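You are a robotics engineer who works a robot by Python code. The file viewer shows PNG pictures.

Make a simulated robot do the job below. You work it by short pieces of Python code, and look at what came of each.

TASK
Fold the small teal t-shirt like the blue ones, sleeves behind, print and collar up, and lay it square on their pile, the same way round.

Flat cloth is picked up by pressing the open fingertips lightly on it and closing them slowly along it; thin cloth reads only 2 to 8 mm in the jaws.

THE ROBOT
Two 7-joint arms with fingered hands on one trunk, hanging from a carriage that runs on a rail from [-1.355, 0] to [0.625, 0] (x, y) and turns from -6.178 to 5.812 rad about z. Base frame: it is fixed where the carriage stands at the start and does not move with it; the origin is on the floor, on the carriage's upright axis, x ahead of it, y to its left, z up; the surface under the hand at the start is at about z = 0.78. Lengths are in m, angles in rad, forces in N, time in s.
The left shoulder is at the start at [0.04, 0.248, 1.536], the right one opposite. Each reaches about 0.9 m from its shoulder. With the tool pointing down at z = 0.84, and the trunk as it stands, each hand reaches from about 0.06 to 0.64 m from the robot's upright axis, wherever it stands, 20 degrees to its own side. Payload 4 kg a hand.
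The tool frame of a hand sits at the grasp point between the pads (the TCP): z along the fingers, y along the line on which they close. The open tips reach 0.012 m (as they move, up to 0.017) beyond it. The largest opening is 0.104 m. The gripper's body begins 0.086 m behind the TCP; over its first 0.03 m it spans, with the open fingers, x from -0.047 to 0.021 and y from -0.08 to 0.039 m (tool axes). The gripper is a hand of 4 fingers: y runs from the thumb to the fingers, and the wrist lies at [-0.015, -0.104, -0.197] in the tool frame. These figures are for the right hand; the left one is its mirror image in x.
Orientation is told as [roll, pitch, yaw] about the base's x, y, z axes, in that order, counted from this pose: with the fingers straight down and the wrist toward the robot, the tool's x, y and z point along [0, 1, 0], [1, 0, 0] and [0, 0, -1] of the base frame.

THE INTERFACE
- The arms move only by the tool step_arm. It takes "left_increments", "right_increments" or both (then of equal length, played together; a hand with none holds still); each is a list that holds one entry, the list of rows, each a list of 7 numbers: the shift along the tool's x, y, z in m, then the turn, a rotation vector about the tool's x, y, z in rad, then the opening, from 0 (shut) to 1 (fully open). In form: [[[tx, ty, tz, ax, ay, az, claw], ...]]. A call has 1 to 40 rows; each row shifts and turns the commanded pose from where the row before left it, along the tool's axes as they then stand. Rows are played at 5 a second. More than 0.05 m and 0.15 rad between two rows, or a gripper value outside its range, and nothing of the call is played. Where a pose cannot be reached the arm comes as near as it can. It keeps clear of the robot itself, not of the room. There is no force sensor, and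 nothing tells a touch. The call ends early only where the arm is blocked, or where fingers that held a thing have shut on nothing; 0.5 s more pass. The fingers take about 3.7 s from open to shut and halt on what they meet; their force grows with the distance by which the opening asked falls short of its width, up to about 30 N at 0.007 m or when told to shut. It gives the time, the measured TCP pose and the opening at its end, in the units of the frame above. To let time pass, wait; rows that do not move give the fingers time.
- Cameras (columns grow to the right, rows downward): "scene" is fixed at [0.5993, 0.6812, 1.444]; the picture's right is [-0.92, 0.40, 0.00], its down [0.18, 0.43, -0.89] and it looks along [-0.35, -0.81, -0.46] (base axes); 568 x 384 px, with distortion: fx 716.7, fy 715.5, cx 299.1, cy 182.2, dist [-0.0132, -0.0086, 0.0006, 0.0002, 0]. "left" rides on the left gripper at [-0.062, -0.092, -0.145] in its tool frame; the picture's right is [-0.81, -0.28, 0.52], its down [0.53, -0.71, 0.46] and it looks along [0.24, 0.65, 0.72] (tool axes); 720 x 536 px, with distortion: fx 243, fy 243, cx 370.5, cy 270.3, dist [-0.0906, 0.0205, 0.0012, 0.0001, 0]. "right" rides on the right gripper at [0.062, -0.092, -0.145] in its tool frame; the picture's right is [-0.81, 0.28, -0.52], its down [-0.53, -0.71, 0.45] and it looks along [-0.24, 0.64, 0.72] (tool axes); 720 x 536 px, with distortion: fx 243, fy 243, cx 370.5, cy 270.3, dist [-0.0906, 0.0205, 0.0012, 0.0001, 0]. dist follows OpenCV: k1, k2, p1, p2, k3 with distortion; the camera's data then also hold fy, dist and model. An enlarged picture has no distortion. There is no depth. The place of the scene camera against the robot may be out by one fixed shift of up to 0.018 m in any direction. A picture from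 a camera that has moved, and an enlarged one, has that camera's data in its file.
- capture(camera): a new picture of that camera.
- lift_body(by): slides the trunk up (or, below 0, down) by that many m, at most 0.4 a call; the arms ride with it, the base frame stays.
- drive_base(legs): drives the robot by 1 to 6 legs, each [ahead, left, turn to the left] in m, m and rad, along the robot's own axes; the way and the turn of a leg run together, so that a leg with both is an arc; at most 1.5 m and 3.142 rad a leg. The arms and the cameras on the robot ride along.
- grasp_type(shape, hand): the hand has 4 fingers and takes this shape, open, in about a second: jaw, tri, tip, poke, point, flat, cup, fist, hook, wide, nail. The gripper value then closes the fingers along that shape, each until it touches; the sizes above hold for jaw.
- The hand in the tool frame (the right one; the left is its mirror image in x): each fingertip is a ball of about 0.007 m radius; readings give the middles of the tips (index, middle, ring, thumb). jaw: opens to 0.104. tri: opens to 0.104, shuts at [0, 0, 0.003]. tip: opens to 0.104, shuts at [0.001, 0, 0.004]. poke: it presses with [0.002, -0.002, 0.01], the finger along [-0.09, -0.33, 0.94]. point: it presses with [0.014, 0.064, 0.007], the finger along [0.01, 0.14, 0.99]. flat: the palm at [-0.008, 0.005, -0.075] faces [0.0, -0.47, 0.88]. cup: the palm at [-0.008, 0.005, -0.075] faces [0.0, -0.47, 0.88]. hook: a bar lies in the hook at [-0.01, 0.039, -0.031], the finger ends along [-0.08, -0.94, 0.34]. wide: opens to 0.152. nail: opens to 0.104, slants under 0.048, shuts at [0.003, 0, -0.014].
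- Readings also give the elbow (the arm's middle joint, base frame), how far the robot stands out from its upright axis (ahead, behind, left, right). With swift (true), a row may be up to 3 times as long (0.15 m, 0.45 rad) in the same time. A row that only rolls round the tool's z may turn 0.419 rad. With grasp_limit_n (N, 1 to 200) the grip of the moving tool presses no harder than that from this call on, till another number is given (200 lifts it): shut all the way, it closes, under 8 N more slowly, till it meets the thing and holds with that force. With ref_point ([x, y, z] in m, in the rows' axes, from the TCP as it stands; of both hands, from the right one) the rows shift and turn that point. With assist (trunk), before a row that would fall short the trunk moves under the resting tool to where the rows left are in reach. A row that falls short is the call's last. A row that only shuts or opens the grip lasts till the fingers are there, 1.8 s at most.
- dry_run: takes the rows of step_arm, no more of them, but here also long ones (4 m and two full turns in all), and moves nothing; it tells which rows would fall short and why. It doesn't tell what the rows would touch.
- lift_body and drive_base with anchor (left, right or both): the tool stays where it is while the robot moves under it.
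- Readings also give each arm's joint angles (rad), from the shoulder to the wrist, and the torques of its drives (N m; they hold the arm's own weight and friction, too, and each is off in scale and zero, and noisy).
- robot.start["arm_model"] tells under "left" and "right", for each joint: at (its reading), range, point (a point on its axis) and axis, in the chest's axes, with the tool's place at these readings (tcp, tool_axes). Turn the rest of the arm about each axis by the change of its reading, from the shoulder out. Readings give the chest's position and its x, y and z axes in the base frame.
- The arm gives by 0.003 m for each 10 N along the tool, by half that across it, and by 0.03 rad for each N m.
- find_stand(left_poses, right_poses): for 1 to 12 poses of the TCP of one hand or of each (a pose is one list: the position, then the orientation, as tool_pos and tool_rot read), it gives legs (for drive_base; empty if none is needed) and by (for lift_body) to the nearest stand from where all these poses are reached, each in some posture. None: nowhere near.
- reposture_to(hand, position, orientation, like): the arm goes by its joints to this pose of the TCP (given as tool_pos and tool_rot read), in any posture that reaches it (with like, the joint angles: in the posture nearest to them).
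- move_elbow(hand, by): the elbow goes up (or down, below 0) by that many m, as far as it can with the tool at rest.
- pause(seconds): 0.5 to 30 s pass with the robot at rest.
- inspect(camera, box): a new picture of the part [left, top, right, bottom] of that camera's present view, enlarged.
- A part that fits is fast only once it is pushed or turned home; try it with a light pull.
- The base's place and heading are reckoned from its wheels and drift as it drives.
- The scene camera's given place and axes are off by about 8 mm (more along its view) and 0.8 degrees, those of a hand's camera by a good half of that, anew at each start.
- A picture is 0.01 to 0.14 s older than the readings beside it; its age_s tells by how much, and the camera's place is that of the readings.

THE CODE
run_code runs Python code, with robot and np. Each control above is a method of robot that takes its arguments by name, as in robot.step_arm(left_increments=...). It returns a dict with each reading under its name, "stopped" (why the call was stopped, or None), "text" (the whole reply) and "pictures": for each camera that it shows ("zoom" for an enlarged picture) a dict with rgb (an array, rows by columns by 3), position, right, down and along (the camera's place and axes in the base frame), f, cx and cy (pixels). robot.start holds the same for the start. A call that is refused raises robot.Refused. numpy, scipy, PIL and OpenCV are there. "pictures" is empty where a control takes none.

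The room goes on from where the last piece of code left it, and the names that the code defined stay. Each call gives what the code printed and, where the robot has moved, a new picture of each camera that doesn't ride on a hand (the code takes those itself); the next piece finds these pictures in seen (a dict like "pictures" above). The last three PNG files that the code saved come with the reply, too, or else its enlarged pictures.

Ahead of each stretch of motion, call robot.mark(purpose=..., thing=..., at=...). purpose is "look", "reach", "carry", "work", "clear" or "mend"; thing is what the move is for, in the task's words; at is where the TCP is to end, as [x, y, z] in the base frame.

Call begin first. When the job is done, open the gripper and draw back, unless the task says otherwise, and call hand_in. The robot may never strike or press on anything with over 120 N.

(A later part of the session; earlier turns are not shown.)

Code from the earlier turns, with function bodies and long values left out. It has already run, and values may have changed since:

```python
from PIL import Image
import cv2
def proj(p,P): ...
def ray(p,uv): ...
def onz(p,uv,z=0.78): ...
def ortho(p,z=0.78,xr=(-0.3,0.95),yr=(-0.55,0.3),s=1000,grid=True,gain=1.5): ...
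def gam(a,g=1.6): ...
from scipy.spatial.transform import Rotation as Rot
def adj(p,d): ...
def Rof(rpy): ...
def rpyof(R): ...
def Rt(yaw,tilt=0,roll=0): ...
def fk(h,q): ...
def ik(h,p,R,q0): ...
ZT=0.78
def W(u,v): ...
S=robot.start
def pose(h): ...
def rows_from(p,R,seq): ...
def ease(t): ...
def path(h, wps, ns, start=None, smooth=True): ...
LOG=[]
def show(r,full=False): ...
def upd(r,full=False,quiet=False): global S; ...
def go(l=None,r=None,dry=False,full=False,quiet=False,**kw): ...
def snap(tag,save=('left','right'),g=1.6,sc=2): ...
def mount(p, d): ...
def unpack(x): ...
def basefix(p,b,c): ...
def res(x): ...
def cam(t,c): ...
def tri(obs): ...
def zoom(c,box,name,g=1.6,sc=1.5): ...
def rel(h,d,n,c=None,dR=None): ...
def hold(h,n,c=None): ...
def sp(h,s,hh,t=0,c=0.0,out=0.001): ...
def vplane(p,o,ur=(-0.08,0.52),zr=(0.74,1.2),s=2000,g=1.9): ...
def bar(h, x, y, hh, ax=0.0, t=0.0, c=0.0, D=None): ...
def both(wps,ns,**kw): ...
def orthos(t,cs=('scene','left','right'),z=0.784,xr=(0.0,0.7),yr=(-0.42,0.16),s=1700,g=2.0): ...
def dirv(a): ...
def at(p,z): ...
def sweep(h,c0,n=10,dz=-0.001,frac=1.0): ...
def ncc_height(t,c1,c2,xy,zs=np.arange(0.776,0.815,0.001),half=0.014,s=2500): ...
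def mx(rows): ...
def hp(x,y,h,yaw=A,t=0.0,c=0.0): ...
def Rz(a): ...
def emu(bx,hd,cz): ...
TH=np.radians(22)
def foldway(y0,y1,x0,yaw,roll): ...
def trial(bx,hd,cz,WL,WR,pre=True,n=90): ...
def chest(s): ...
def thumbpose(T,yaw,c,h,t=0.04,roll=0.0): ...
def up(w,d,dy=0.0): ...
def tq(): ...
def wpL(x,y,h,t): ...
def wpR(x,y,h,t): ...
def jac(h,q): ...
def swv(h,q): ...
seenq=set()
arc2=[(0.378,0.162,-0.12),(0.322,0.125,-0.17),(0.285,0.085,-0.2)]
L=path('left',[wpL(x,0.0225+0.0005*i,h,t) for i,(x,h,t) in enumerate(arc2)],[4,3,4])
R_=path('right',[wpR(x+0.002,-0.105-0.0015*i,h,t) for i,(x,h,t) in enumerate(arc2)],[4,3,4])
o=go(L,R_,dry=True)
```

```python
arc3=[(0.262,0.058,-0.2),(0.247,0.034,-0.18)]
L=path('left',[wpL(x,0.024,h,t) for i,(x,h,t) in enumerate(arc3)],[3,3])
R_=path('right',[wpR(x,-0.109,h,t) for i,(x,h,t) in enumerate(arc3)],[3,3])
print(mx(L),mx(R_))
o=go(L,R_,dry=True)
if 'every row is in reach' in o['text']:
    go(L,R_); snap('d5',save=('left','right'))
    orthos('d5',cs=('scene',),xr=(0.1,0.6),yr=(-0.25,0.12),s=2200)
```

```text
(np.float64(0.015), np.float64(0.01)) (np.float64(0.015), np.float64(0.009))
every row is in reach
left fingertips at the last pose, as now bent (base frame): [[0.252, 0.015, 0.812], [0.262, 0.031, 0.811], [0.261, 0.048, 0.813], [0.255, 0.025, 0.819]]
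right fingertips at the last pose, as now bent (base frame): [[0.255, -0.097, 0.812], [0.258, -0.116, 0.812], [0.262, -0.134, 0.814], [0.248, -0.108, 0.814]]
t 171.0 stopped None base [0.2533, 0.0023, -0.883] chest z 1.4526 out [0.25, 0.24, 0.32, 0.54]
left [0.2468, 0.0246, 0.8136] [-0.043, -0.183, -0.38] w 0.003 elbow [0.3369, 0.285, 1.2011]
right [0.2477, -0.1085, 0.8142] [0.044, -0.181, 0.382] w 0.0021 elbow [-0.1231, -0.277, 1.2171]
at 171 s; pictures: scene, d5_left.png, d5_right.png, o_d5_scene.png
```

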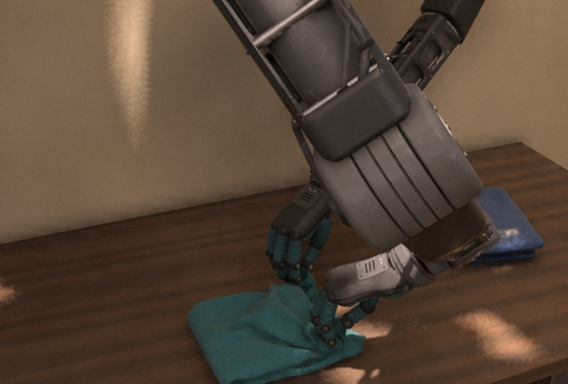

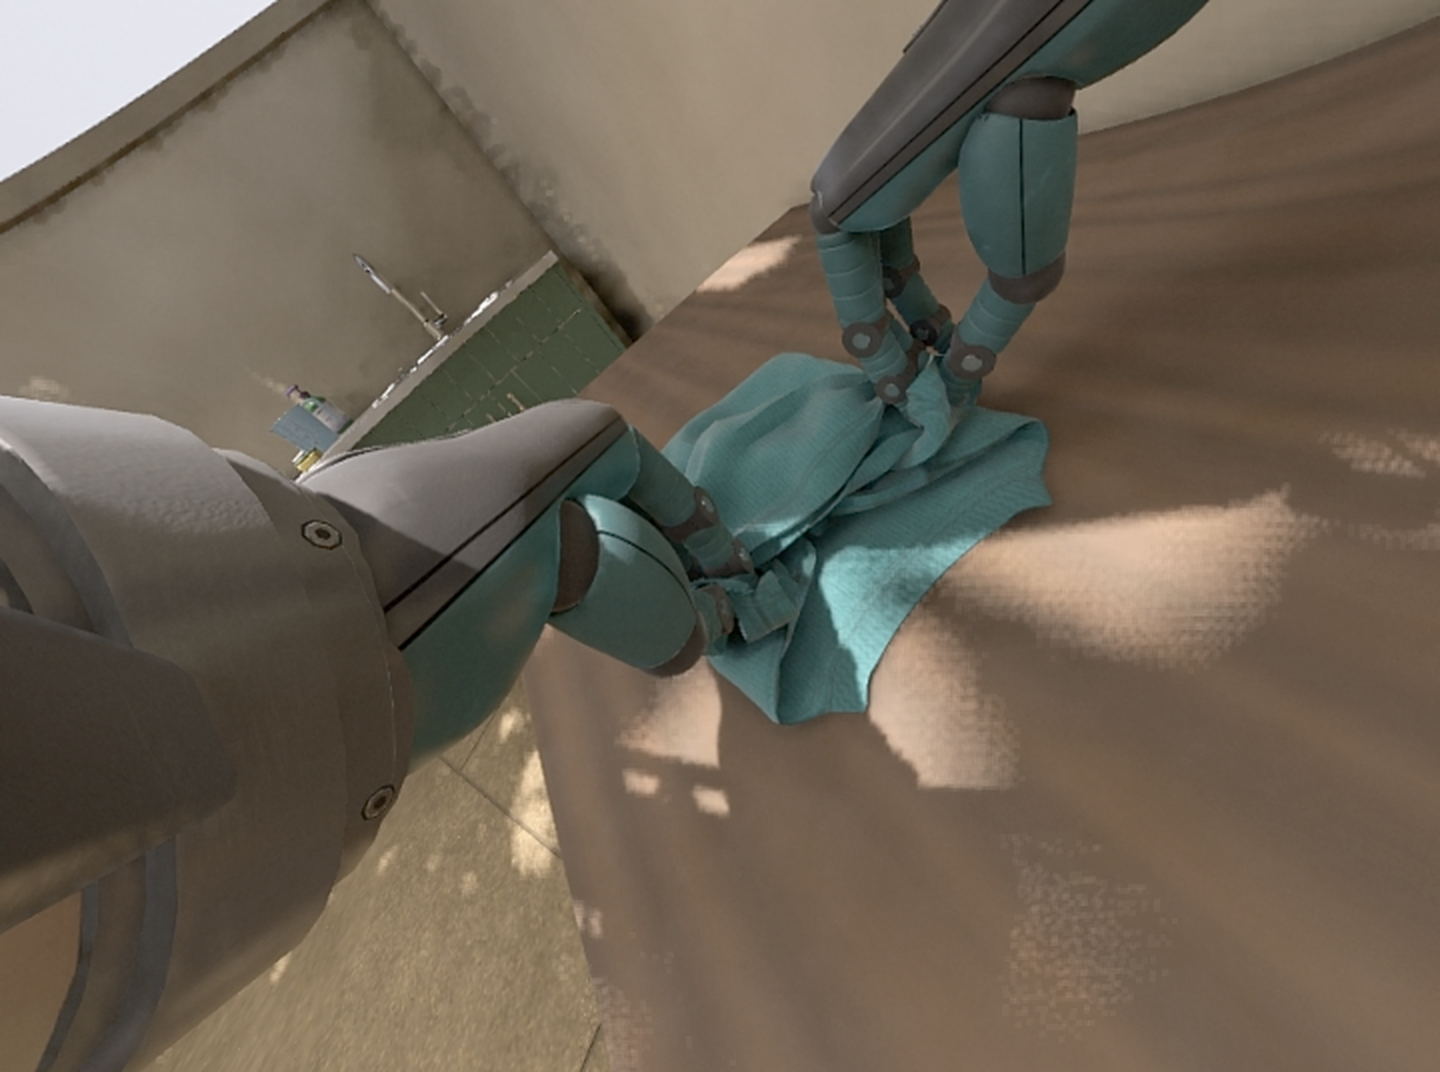

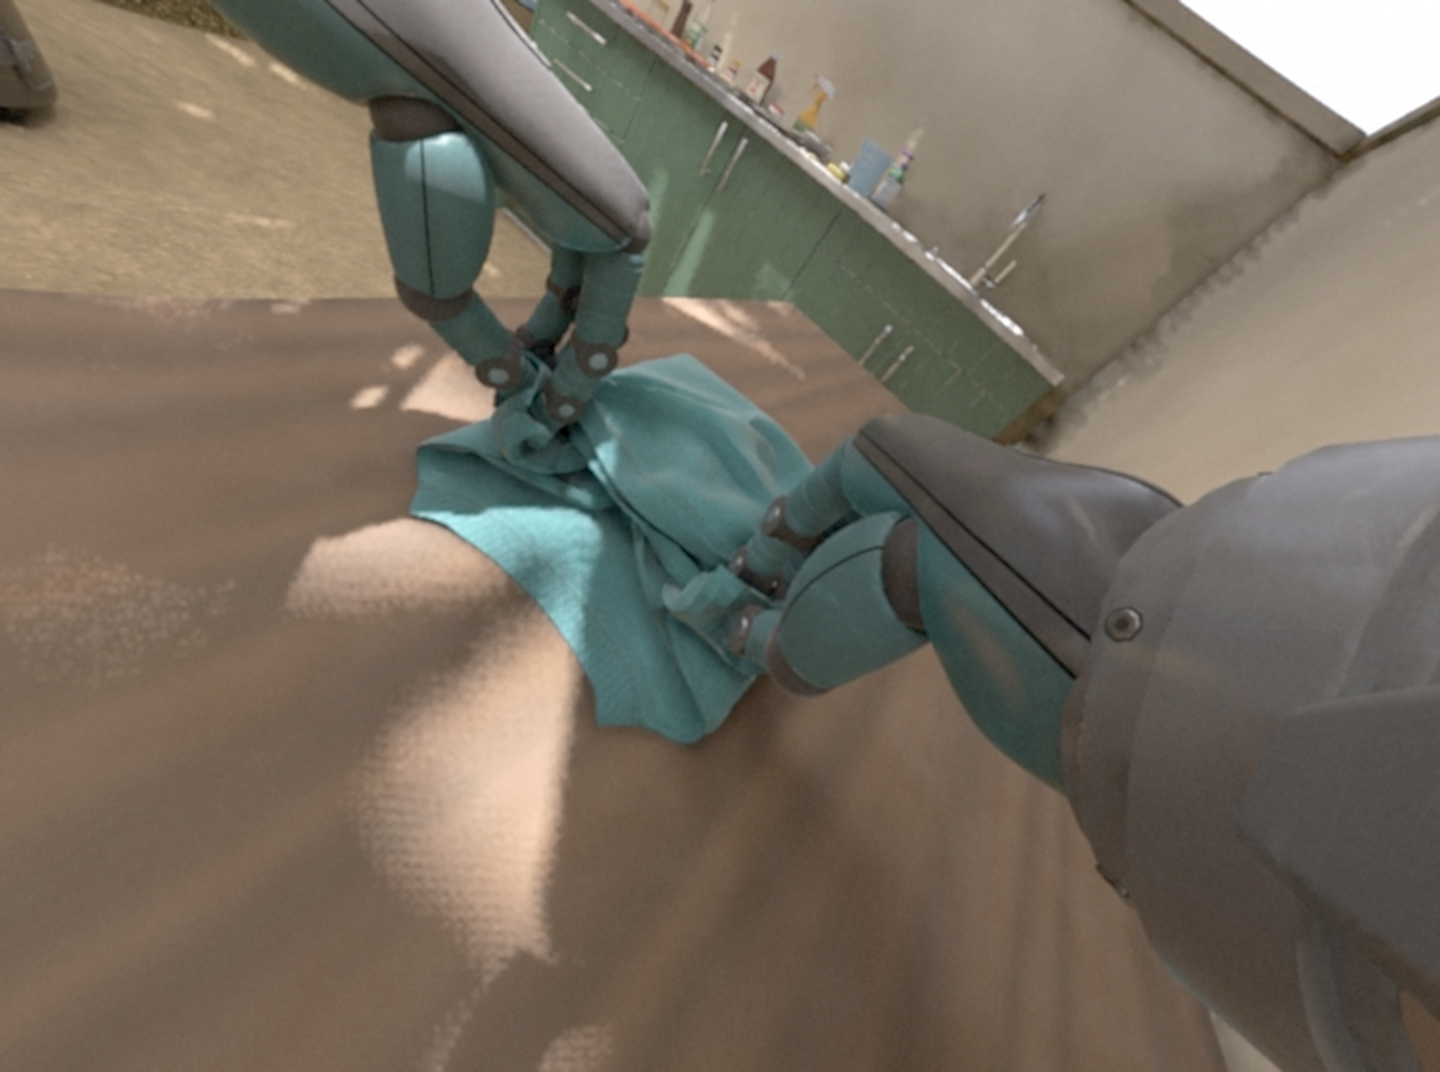

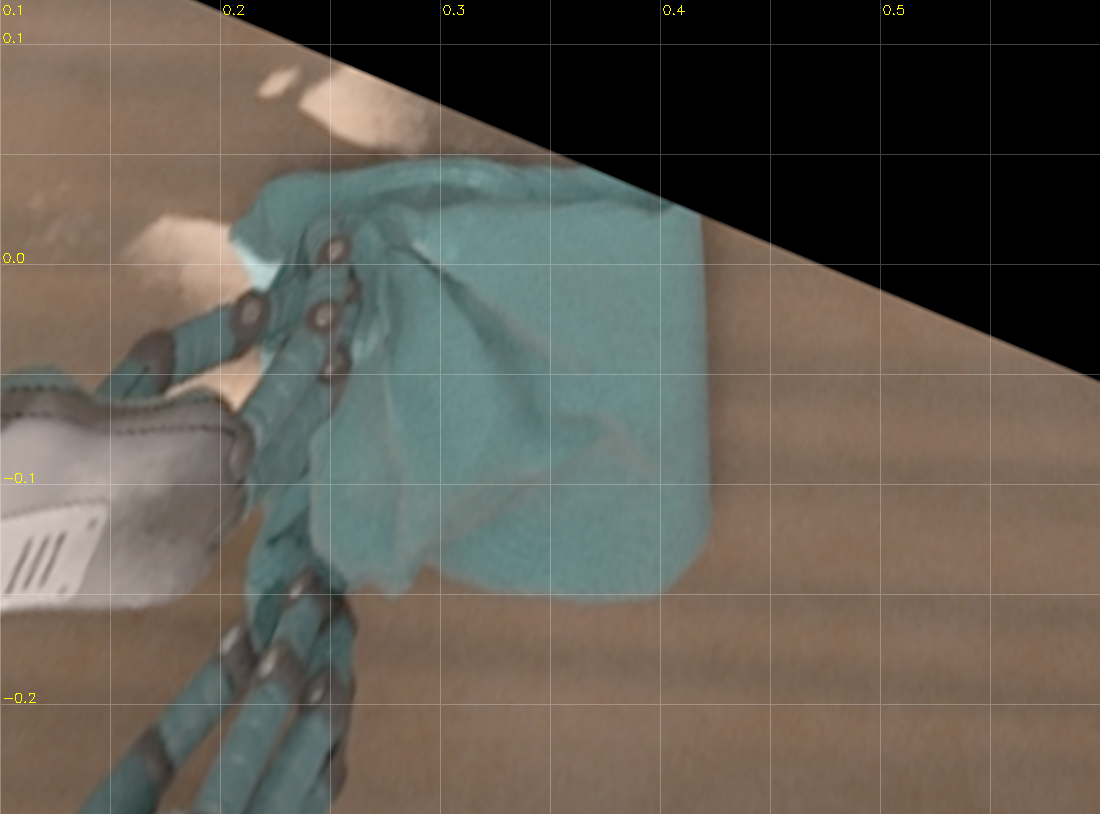

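```python
def wL(x,y,h,t,c): return (np.array([x,y,ZT+h]),Rt(-TH,t,-0.04),c)
def wR(x,y,h,t,c): return (np.array([x,y,ZT+h]),Rt(TH,t,0.04),c)
L1=path('left',[wL(0.234,0.025,0.031,-0.15,0)],[3]); R1=path('right',[wR(0.234,-0.110,0.031,-0.15,0)],[3])
o=go(L1,R1,dry=True)
if 'every row is in reach' in o['text']:
    go(L1,R1)
    robot.mark(purpose="clear", thing="hem of the teal t-shirt", at=[0.30,0.025,0.89])
    L=path('left',[wL(0.232,0.026,0.037,-0.08,0.30),wL(0.238,0.026,0.07,0.0,0.42),wL(0.30,0.026,0.11,0.08,0.5)],[6,3,5])
    R_=path('right',[wR(0.232,-0.111,0.037,-0.08,0.30),wR(0.238,-0.111,0.07,0.0,0.42),wR(0.30,-0.108,0.11,0.08,0.5)],[6,3,5])
    print(mx(L),mx(R_))
    o=go(L,R_,dry=True)
    if 'every row is in reach' in o['text']:
        go(L,R_); snap('d6',save=('left','right'))
        orthos('d6',cs=('scene',),xr=(0.1,0.6),yr=(-0.25,0.12),s=2200)
```

```text
every row is in reach
left fingertips at the last pose, as now bent (base frame): [[0.239, 0.015, 0.81], [0.249, 0.031, 0.808], [0.248, 0.048, 0.811], [0.242, 0.025, 0.816]]
right fingertips at the last pose, as now bent (base frame): [[0.241, -0.099, 0.809], [0.244, -0.117, 0.809], [0.248, -0.135, 0.811], [0.234, -0.109, 0.811]]
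t 172.1 stopped None base [0.2533, 0.0023, -0.883] chest z 1.4526 out [0.25, 0.25, 0.32, 0.55]
left [0.2339, 0.0244, 0.8107] [-0.042, -0.152, -0.387] w 0.003 elbow [0.3321, 0.281, 1.2009]
right [0.2341, -0.1106, 0.811] [0.037, -0.152, 0.391] w 0.0021 elbow [-0.129, -0.2739, 1.2221]
(np.float64(0.02), np.float64(0.03)) (np.float64(0.02), np.float64(0.03))
every row is in reach
left fingertips at the last pose, as now bent (base frame): [[0.305, 0.017, 0.887], [0.314, 0.033, 0.885], [0.314, 0.05, 0.889], [0.309, 0.026, 0.893]]
right fingertips at the last pose, as now bent (base frame): [[0.306, -0.097, 0.885], [0.309, -0.115, 0.886], [0.313, -0.133, 0.889], [0.3, -0.107, 0.89]]
t 175.3 stopped None base [0.2533, 0.0023, -0.883] chest z 1.4518 out [0.25, 0.26, 0.41, 0.5]
left [0.3006, 0.0263, 0.8909] [-0.037, 0.08, -0.384] w 0.0512 elbow [0.4009, 0.3549, 1.2309]
right [0.3007, -0.1085, 0.8905] [0.04, 0.082, 0.382] w 0.0512 elbow [-0.1071, -0.2208, 1.19]
at 175 s; pictures: scene, d6_left.png, d6_right.png, o_d6_scene.png
```

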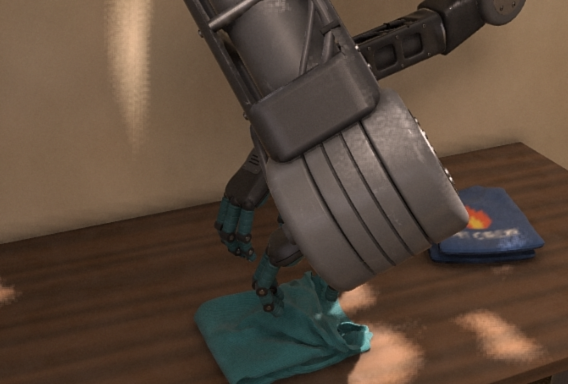

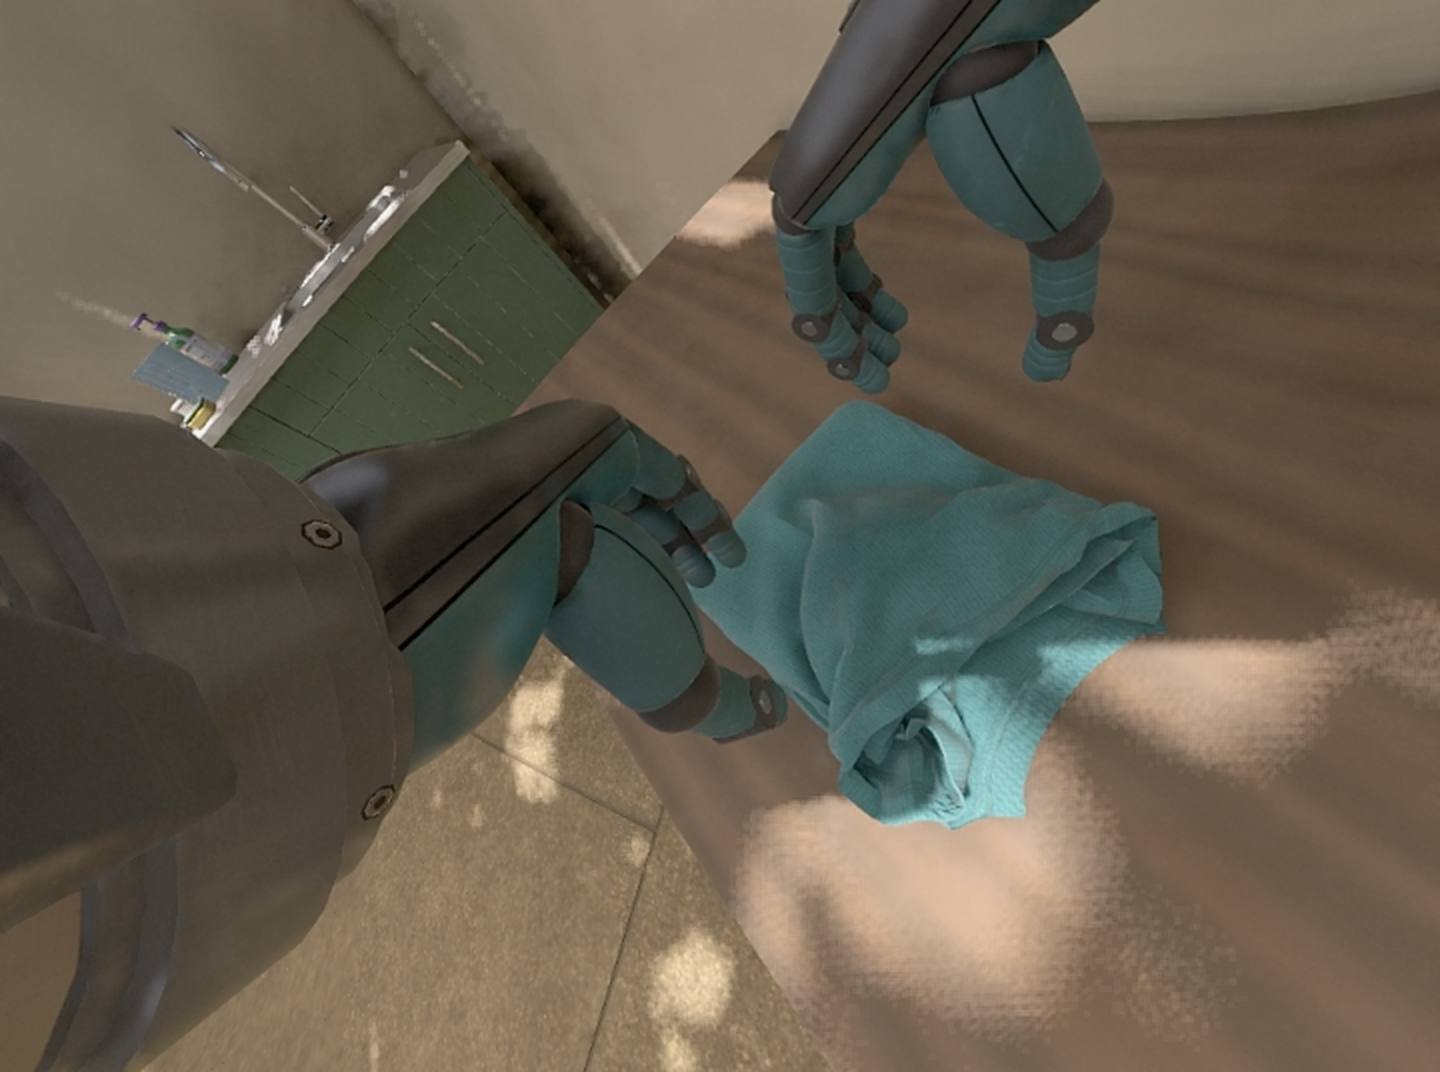

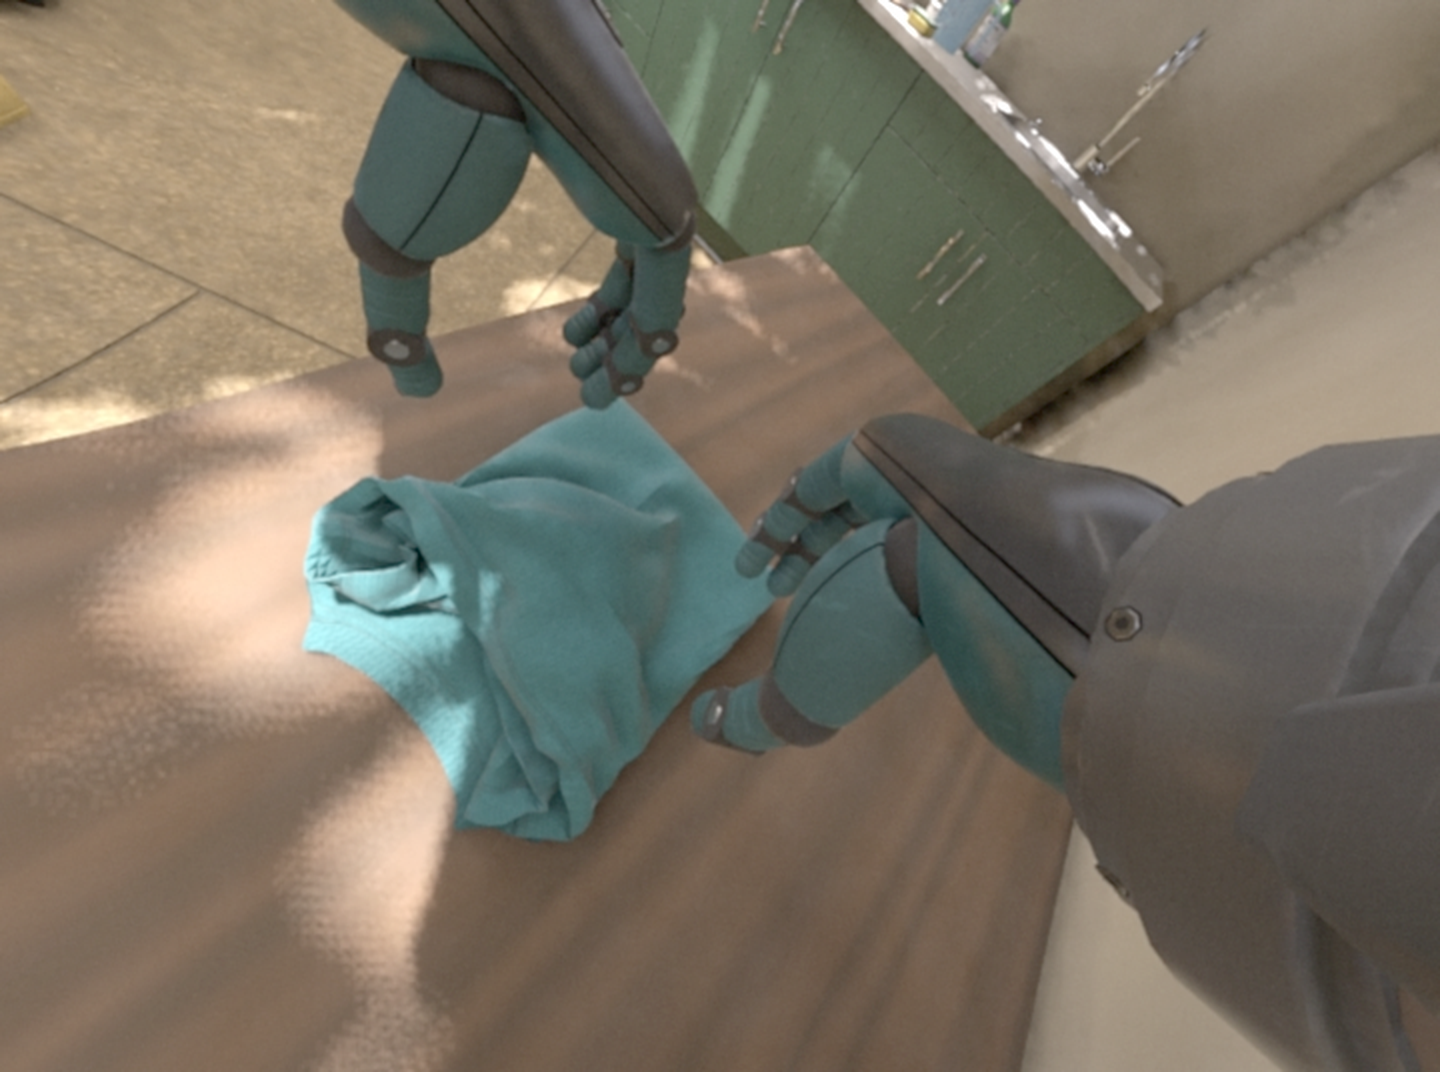

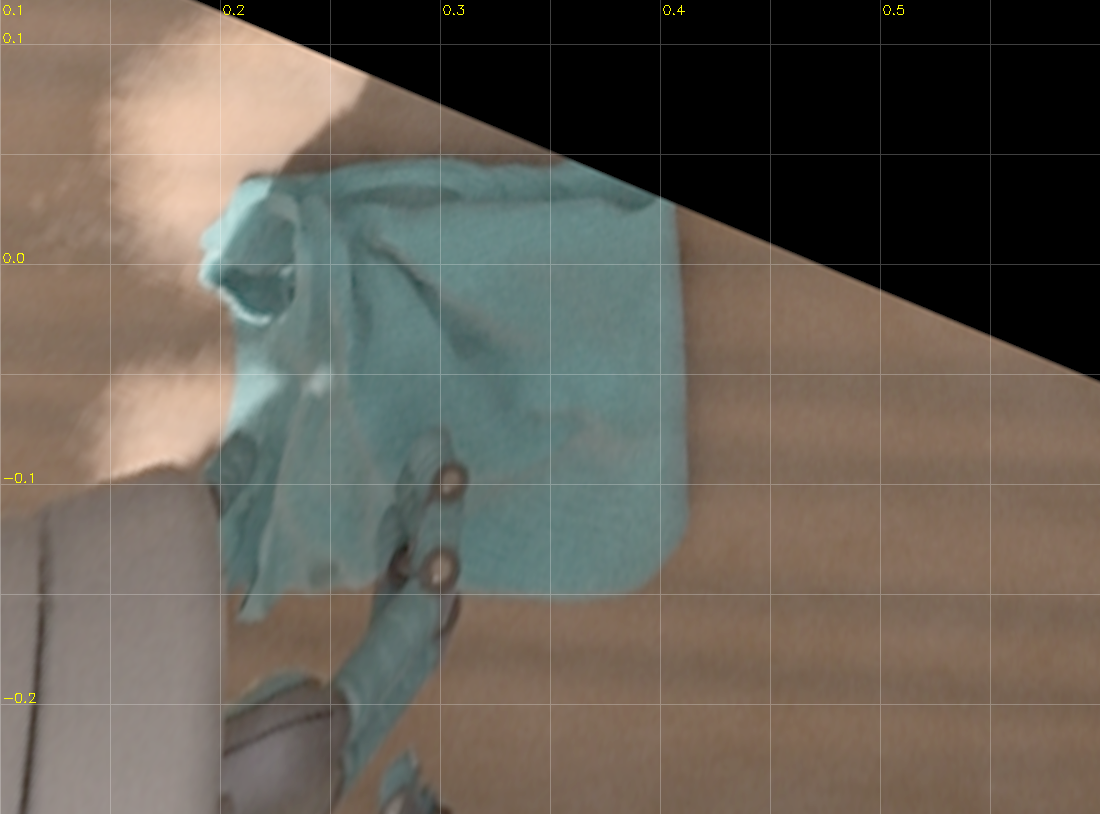

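```python
orthos('d6',cs=('left','right'),xr=(0.15,0.47),yr=(-0.18,0.10),s=3600,z=0.795)
from scipy.ndimage import gaussian_filter
def heightmap(t,cs,xr,yr,zs,s=1000,win=5):
    cost=[]
    for z in zs:
        ims=[]
        for c in cs:
            g=ortho(cam(t,c),z=z,xr=xr,yr=yr,s=s,grid=False,gain=1.0).astype(np.float32)[...,1]
            g=np.log(g+4); g=gaussian_filter(g,1.0)-gaussian_filter(g,5); ims.append(g)
        a,b=ims[:2]
        ncc=gaussian_filter(a*b,win)/np.sqrt(gaussian_filter(a*a,win)*gaussian_filter(b*b,win)+1e-9)
        cost.append(ncc)
    cost=np.array(cost); return np.array(zs)[cost.argmax(0)],cost.max(0)
zs=np.arange(0.776,0.84,0.001)
Hm,Cf=heightmap('d6',('left','right'),(0.15,0.47),(-0.18,0.10),zs)
col=cv2.applyColorMap(np.clip((Hm-0.78)/0.06*255,0,255).astype(np.uint8),cv2.COLORMAP_JET)[...,::-1].copy(); col[Cf<0.6]=0
Image.fromarray(col).resize((col.shape[1]*3,col.shape[0]*3),Image.NEAREST).save('hm.png')
for y in [0.03,0.0,-0.03,-0.06,-0.09,-0.11]:
    print(y,[ (int(round((Hm[int((0.1-y)*1000),int((x-0.15)*1000)]-0.78)*1000)) if Cf[int((0.1-y)*1000),int((x-0.15)*1000)]>0.6 else None) for x in np.arange(0.21,0.41,0.02)])
```

```text
0.03 [36, 36, 32, 36, 35, 34, 32, 32, 27, None]
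0.0 [12, None, 37, 42, None, 45, 46, 40, None, None]
-0.03 [3, 10, 9, 35, 55, 59, 50, 44, 44, 49]
-0.06 [6, 5, 37, 50, 55, None, 42, 34, 59, 43]
-0.09 [14, 30, 33, 46, 47, 36, 29, 32, None, None]
-0.11 [26, 36, 31, 28, None, 29, 32, 34, 34, None]
at 175 s; pictures: o_d6_left.png, o_d6_right.png, hm.png
```

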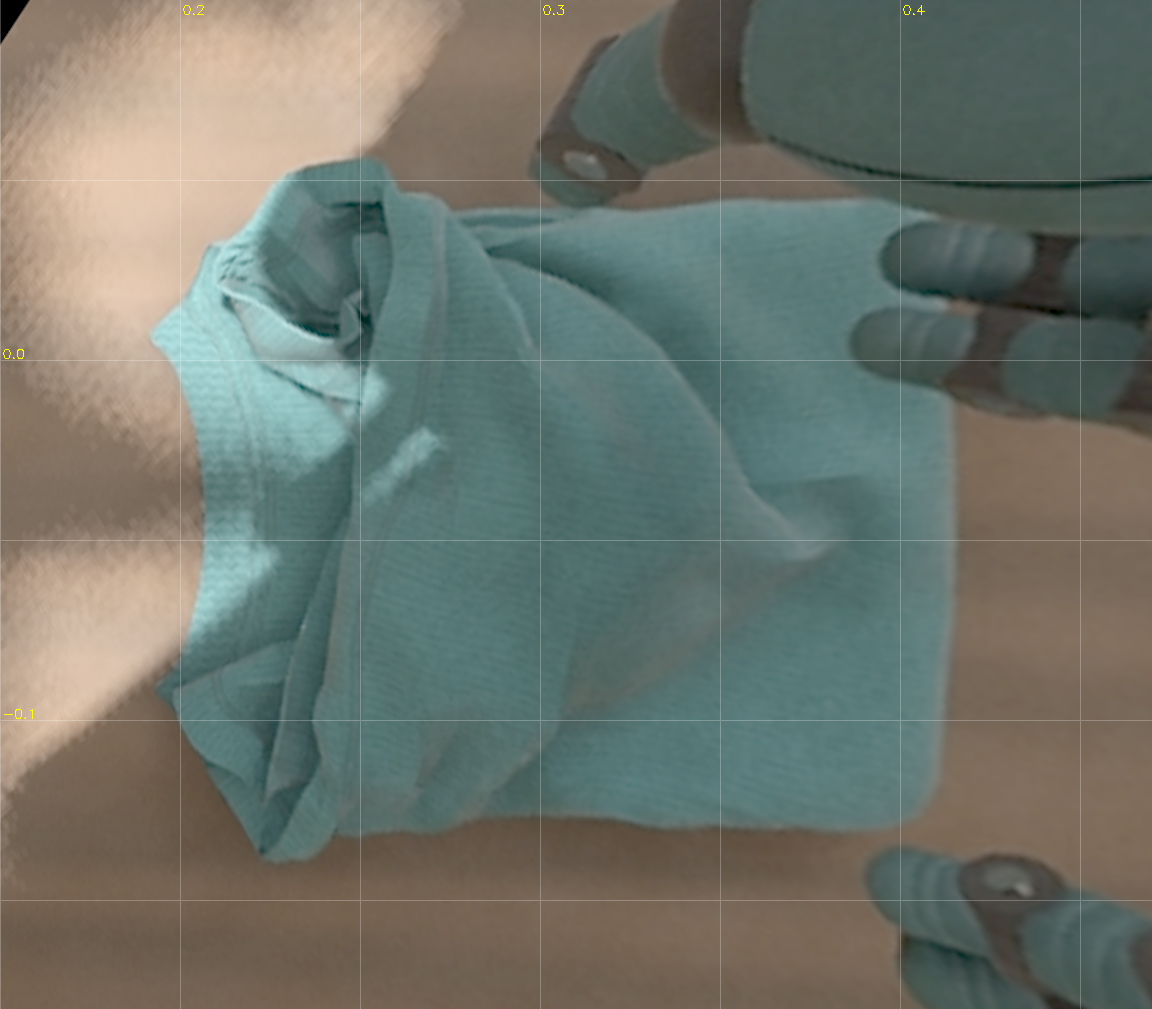

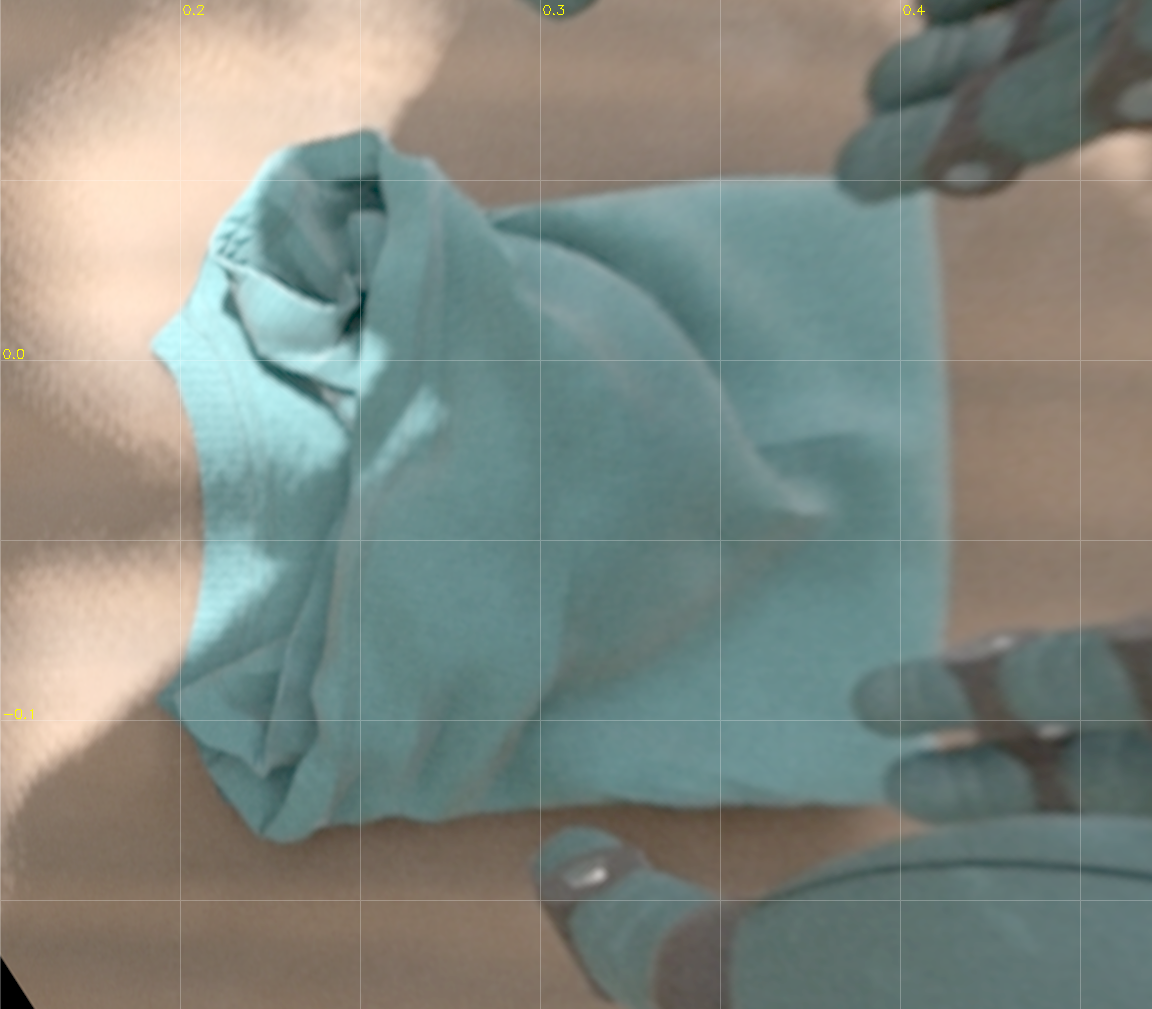

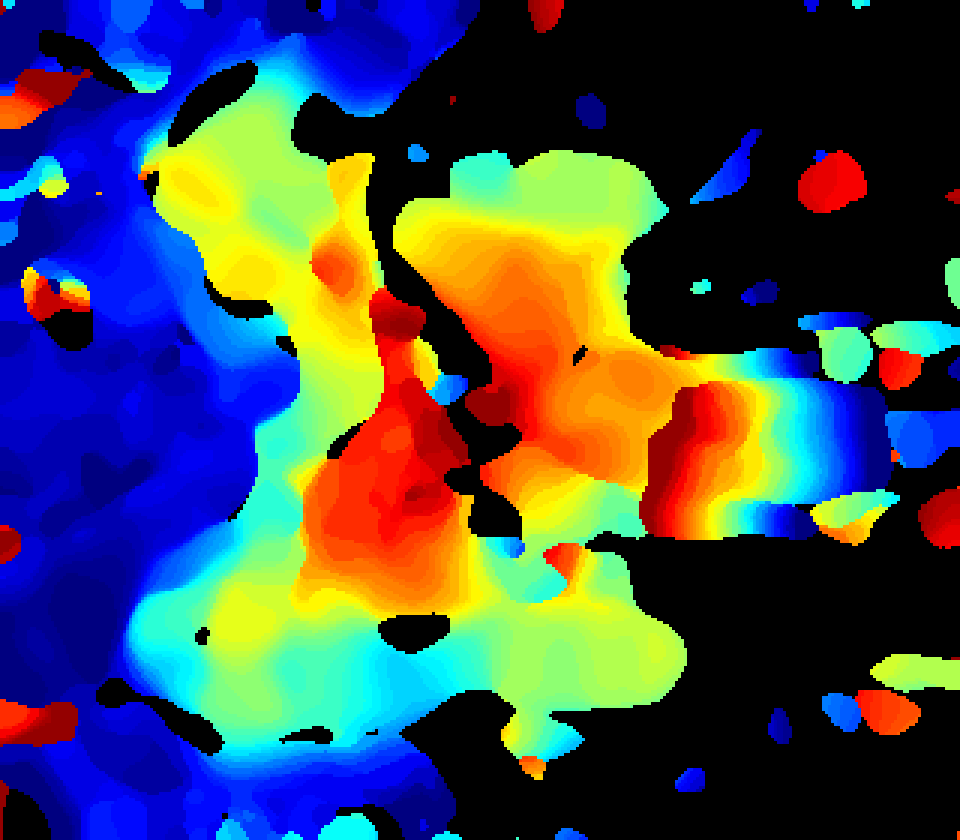

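```python
GL=thumbpose((0.366,0.024),-TH,0.56,0.0132,t=0.10,roll=-0.04); GR=thumbpose((0.368,-0.105),TH,0.56,0.0122,t=0.10,roll=0.04)
robot.mark(purpose="reach", thing="fold edge of the folded teal t-shirt", at=[float(x) for x in GL[0]])
L=path('left',[(GL[0]+np.array([-0.006,0.002,0.072]),GL[1],0.56),up(GL,0.014),GL],[5,3,3])
R_=path('right',[(GR[0]+np.array([-0.006,-0.002,0.072]),GR[1],0.56),up(GR,0.014),GR],[5,3,3])
print(mx(L),mx(R_))
o=go(L,R_,dry=True)
if 'every row is in reach' in o['text']:
    go(L,R_); tq(); snap('e0',save=('left','right'))
```

```text
(np.float64(0.028), np.float64(0.006)) (np.float64(0.028), np.float64(0.005))
every row is in reach
left fingertips at the last pose, as now bent (base frame): [[0.428, -0.008, 0.785], [0.434, 0.008, 0.785], [0.44, 0.023, 0.788], [0.368, 0.023, 0.793]]
right fingertips at the last pose, as now bent (base frame): [[0.43, -0.073, 0.785], [0.436, -0.089, 0.784], [0.443, -0.104, 0.787], [0.37, -0.103, 0.792]]
t 178.0 stopped None base [0.2533, 0.0023, -0.883] chest z 1.452 out [0.25, 0.21, 0.44, 0.38]
left [0.4005, 0.0096, 0.7936] [-0.035, 0.098, -0.38] w 0.0579 elbow [0.4461, 0.3291, 1.1981]
right [0.4026, -0.0908, 0.7931] [0.04, 0.098, 0.384] w 0.0583 elbow [0.0103, -0.1921, 1.1352]
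left [-4.83, -0.09, -1.48, 3.59, -0.22, -0.09, 0.01] [[-0.0058, 0.036, 0.0035], [0.0111, 0.0348, 0.0031], [0.0278, 0.0355, 0.0006], [-0.0003, -0.0381, 0.003]]
right [0.21, -2.01, -1.31, 8.1, 0.04, 0.38, 0.1] [[0.0058, 0.0358, 0.0043], [-0.0106, 0.0361, 0.0045], [-0.0286, 0.0362, 0.0002], [0.0007, -0.0382, 0.0027]]
at 178 s; pictures: scene, e0_left.png, e0_right.png
```

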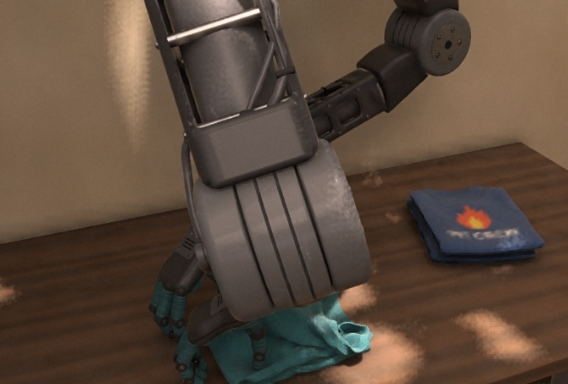

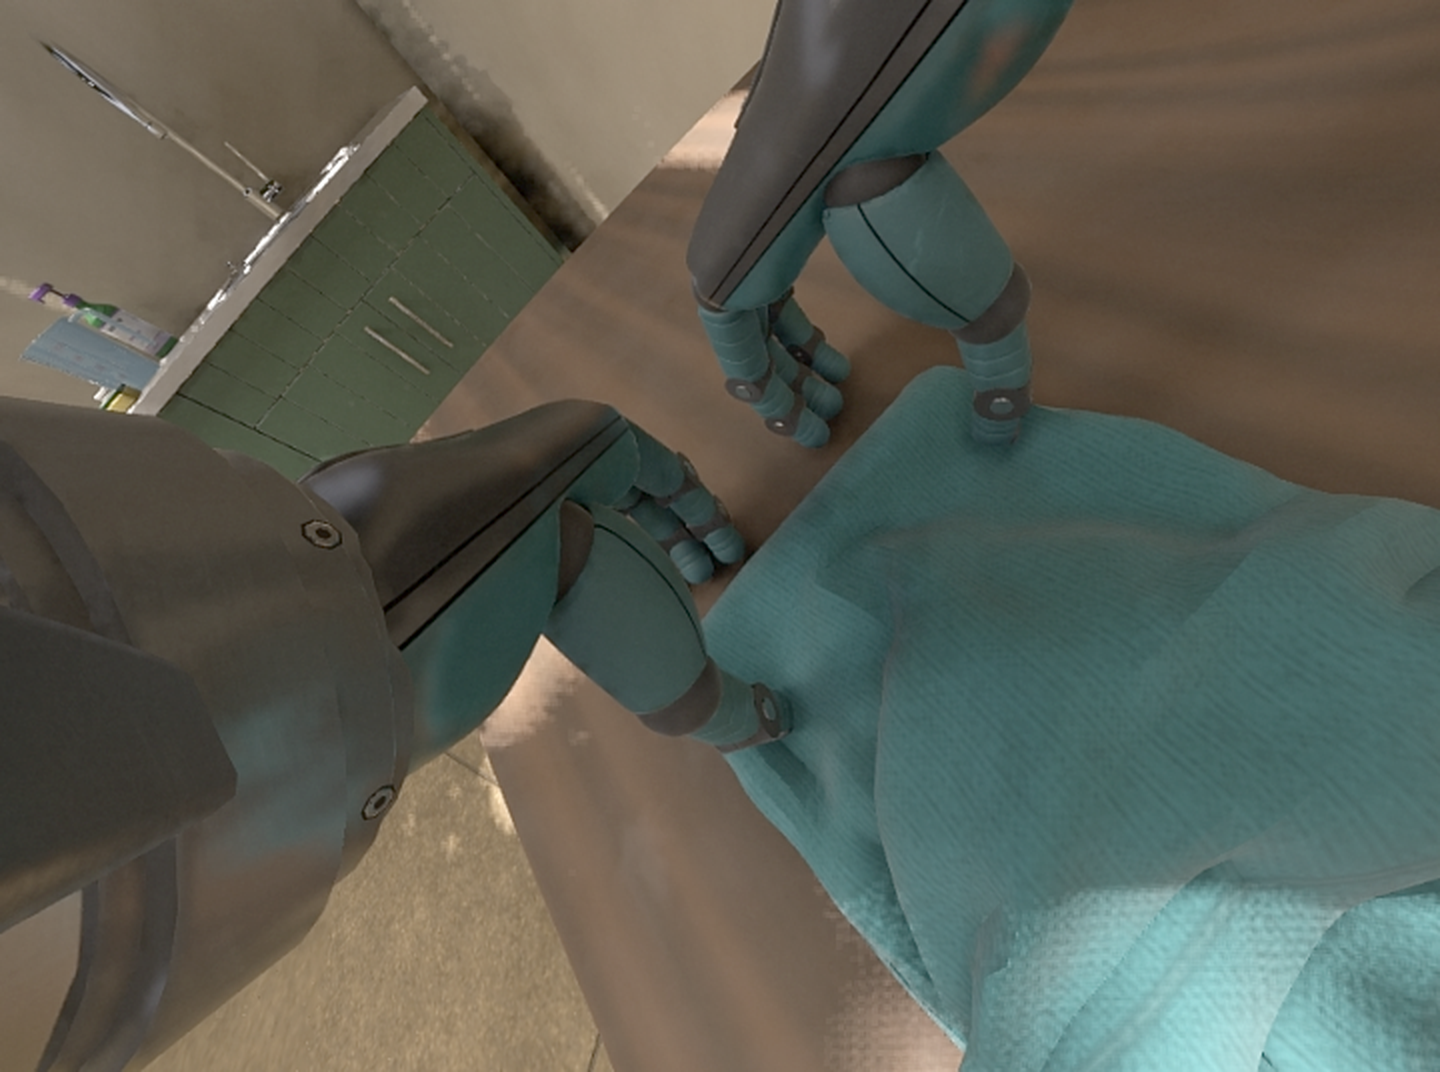

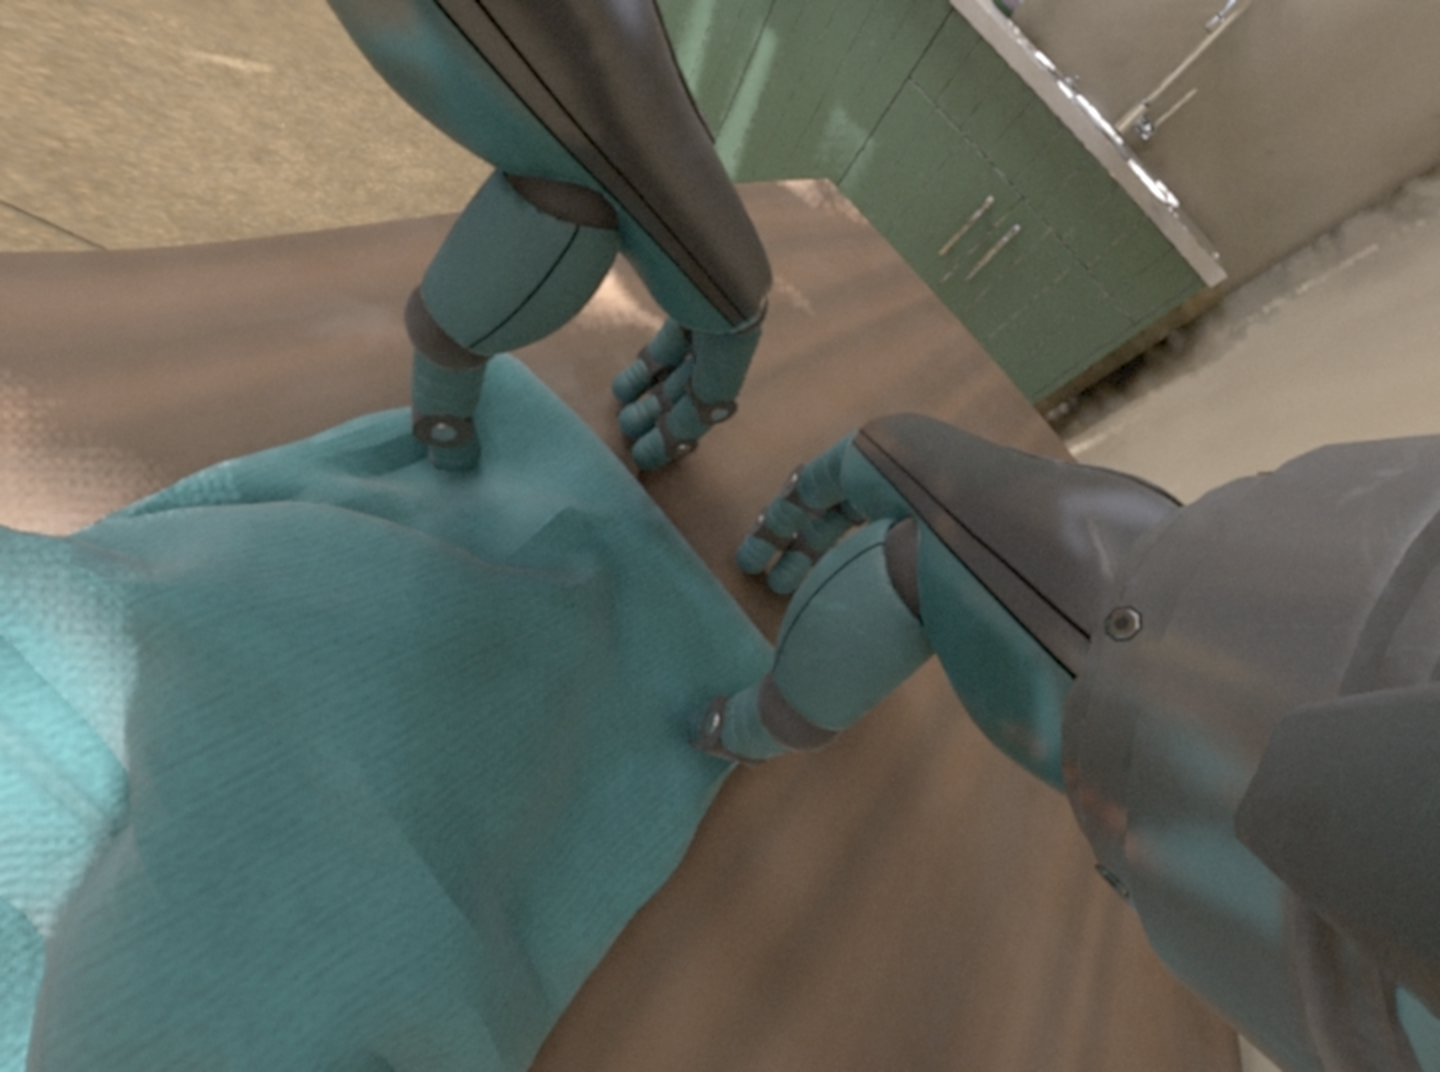

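```python
def sweep2(h,c0,n,dz0,dz1,frac=1.0):
    p,R=pose(h); yv=R[:,1].copy(); yv[2]=0; yv/=np.linalg.norm(yv); seq=[]
    for i in range(1,n+1):
        c=c0*(1-i/n); seq.append((p-yv*frac*0.104*(c0-c)/2+np.array([0,0,dz0*min(1,i/2)+dz1*i/n]),R,c))
    return rows_from(p,R,seq)+[[0,0,0,0,0,0,0]]
go(sweep2('left',0.56,13,-0.0008,-0.0025,1.1),sweep2('right',0.56,13,-0.0015,-0.0025,1.1)); tq()
snap('e1',save=('left','right'))
```

```text
t 181.3 stopped None base [0.2533, 0.0023, -0.883] chest z 1.4522 out [0.25, 0.22, 0.43, 0.41]
left [0.3728, 0.0191, 0.7923] [-0.04, 0.094, -0.381] w 0.0092 elbow [0.4361, 0.3291, 1.1998]
right [0.3753, -0.101, 0.7916] [0.042, 0.091, 0.384] w 0.0127 elbow [-0.0151, -0.202, 1.1418]
left [-6.75, 0.4, -2.58, 2.16, 0.41, -0.29, -0.07] [[-0.0131, 0.0127, 0.0044], [0.0107, 0.0131, 0.0039], [0.0288, 0.0082, 0.0007], [-0.0046, -0.0024, -0.0008]]
right [-0.32, 1.72, -0.28, 5.43, -0.51, -0.2, -0.05] [[0.0063, 0.0155, 0.0041], [-0.011, 0.0144, 0.003], [-0.0282, 0.0087, 0.0001], [0.0029, -0.0041, 0.0006]]
at 181 s; pictures: scene, e1_left.png, e1_right.png
```

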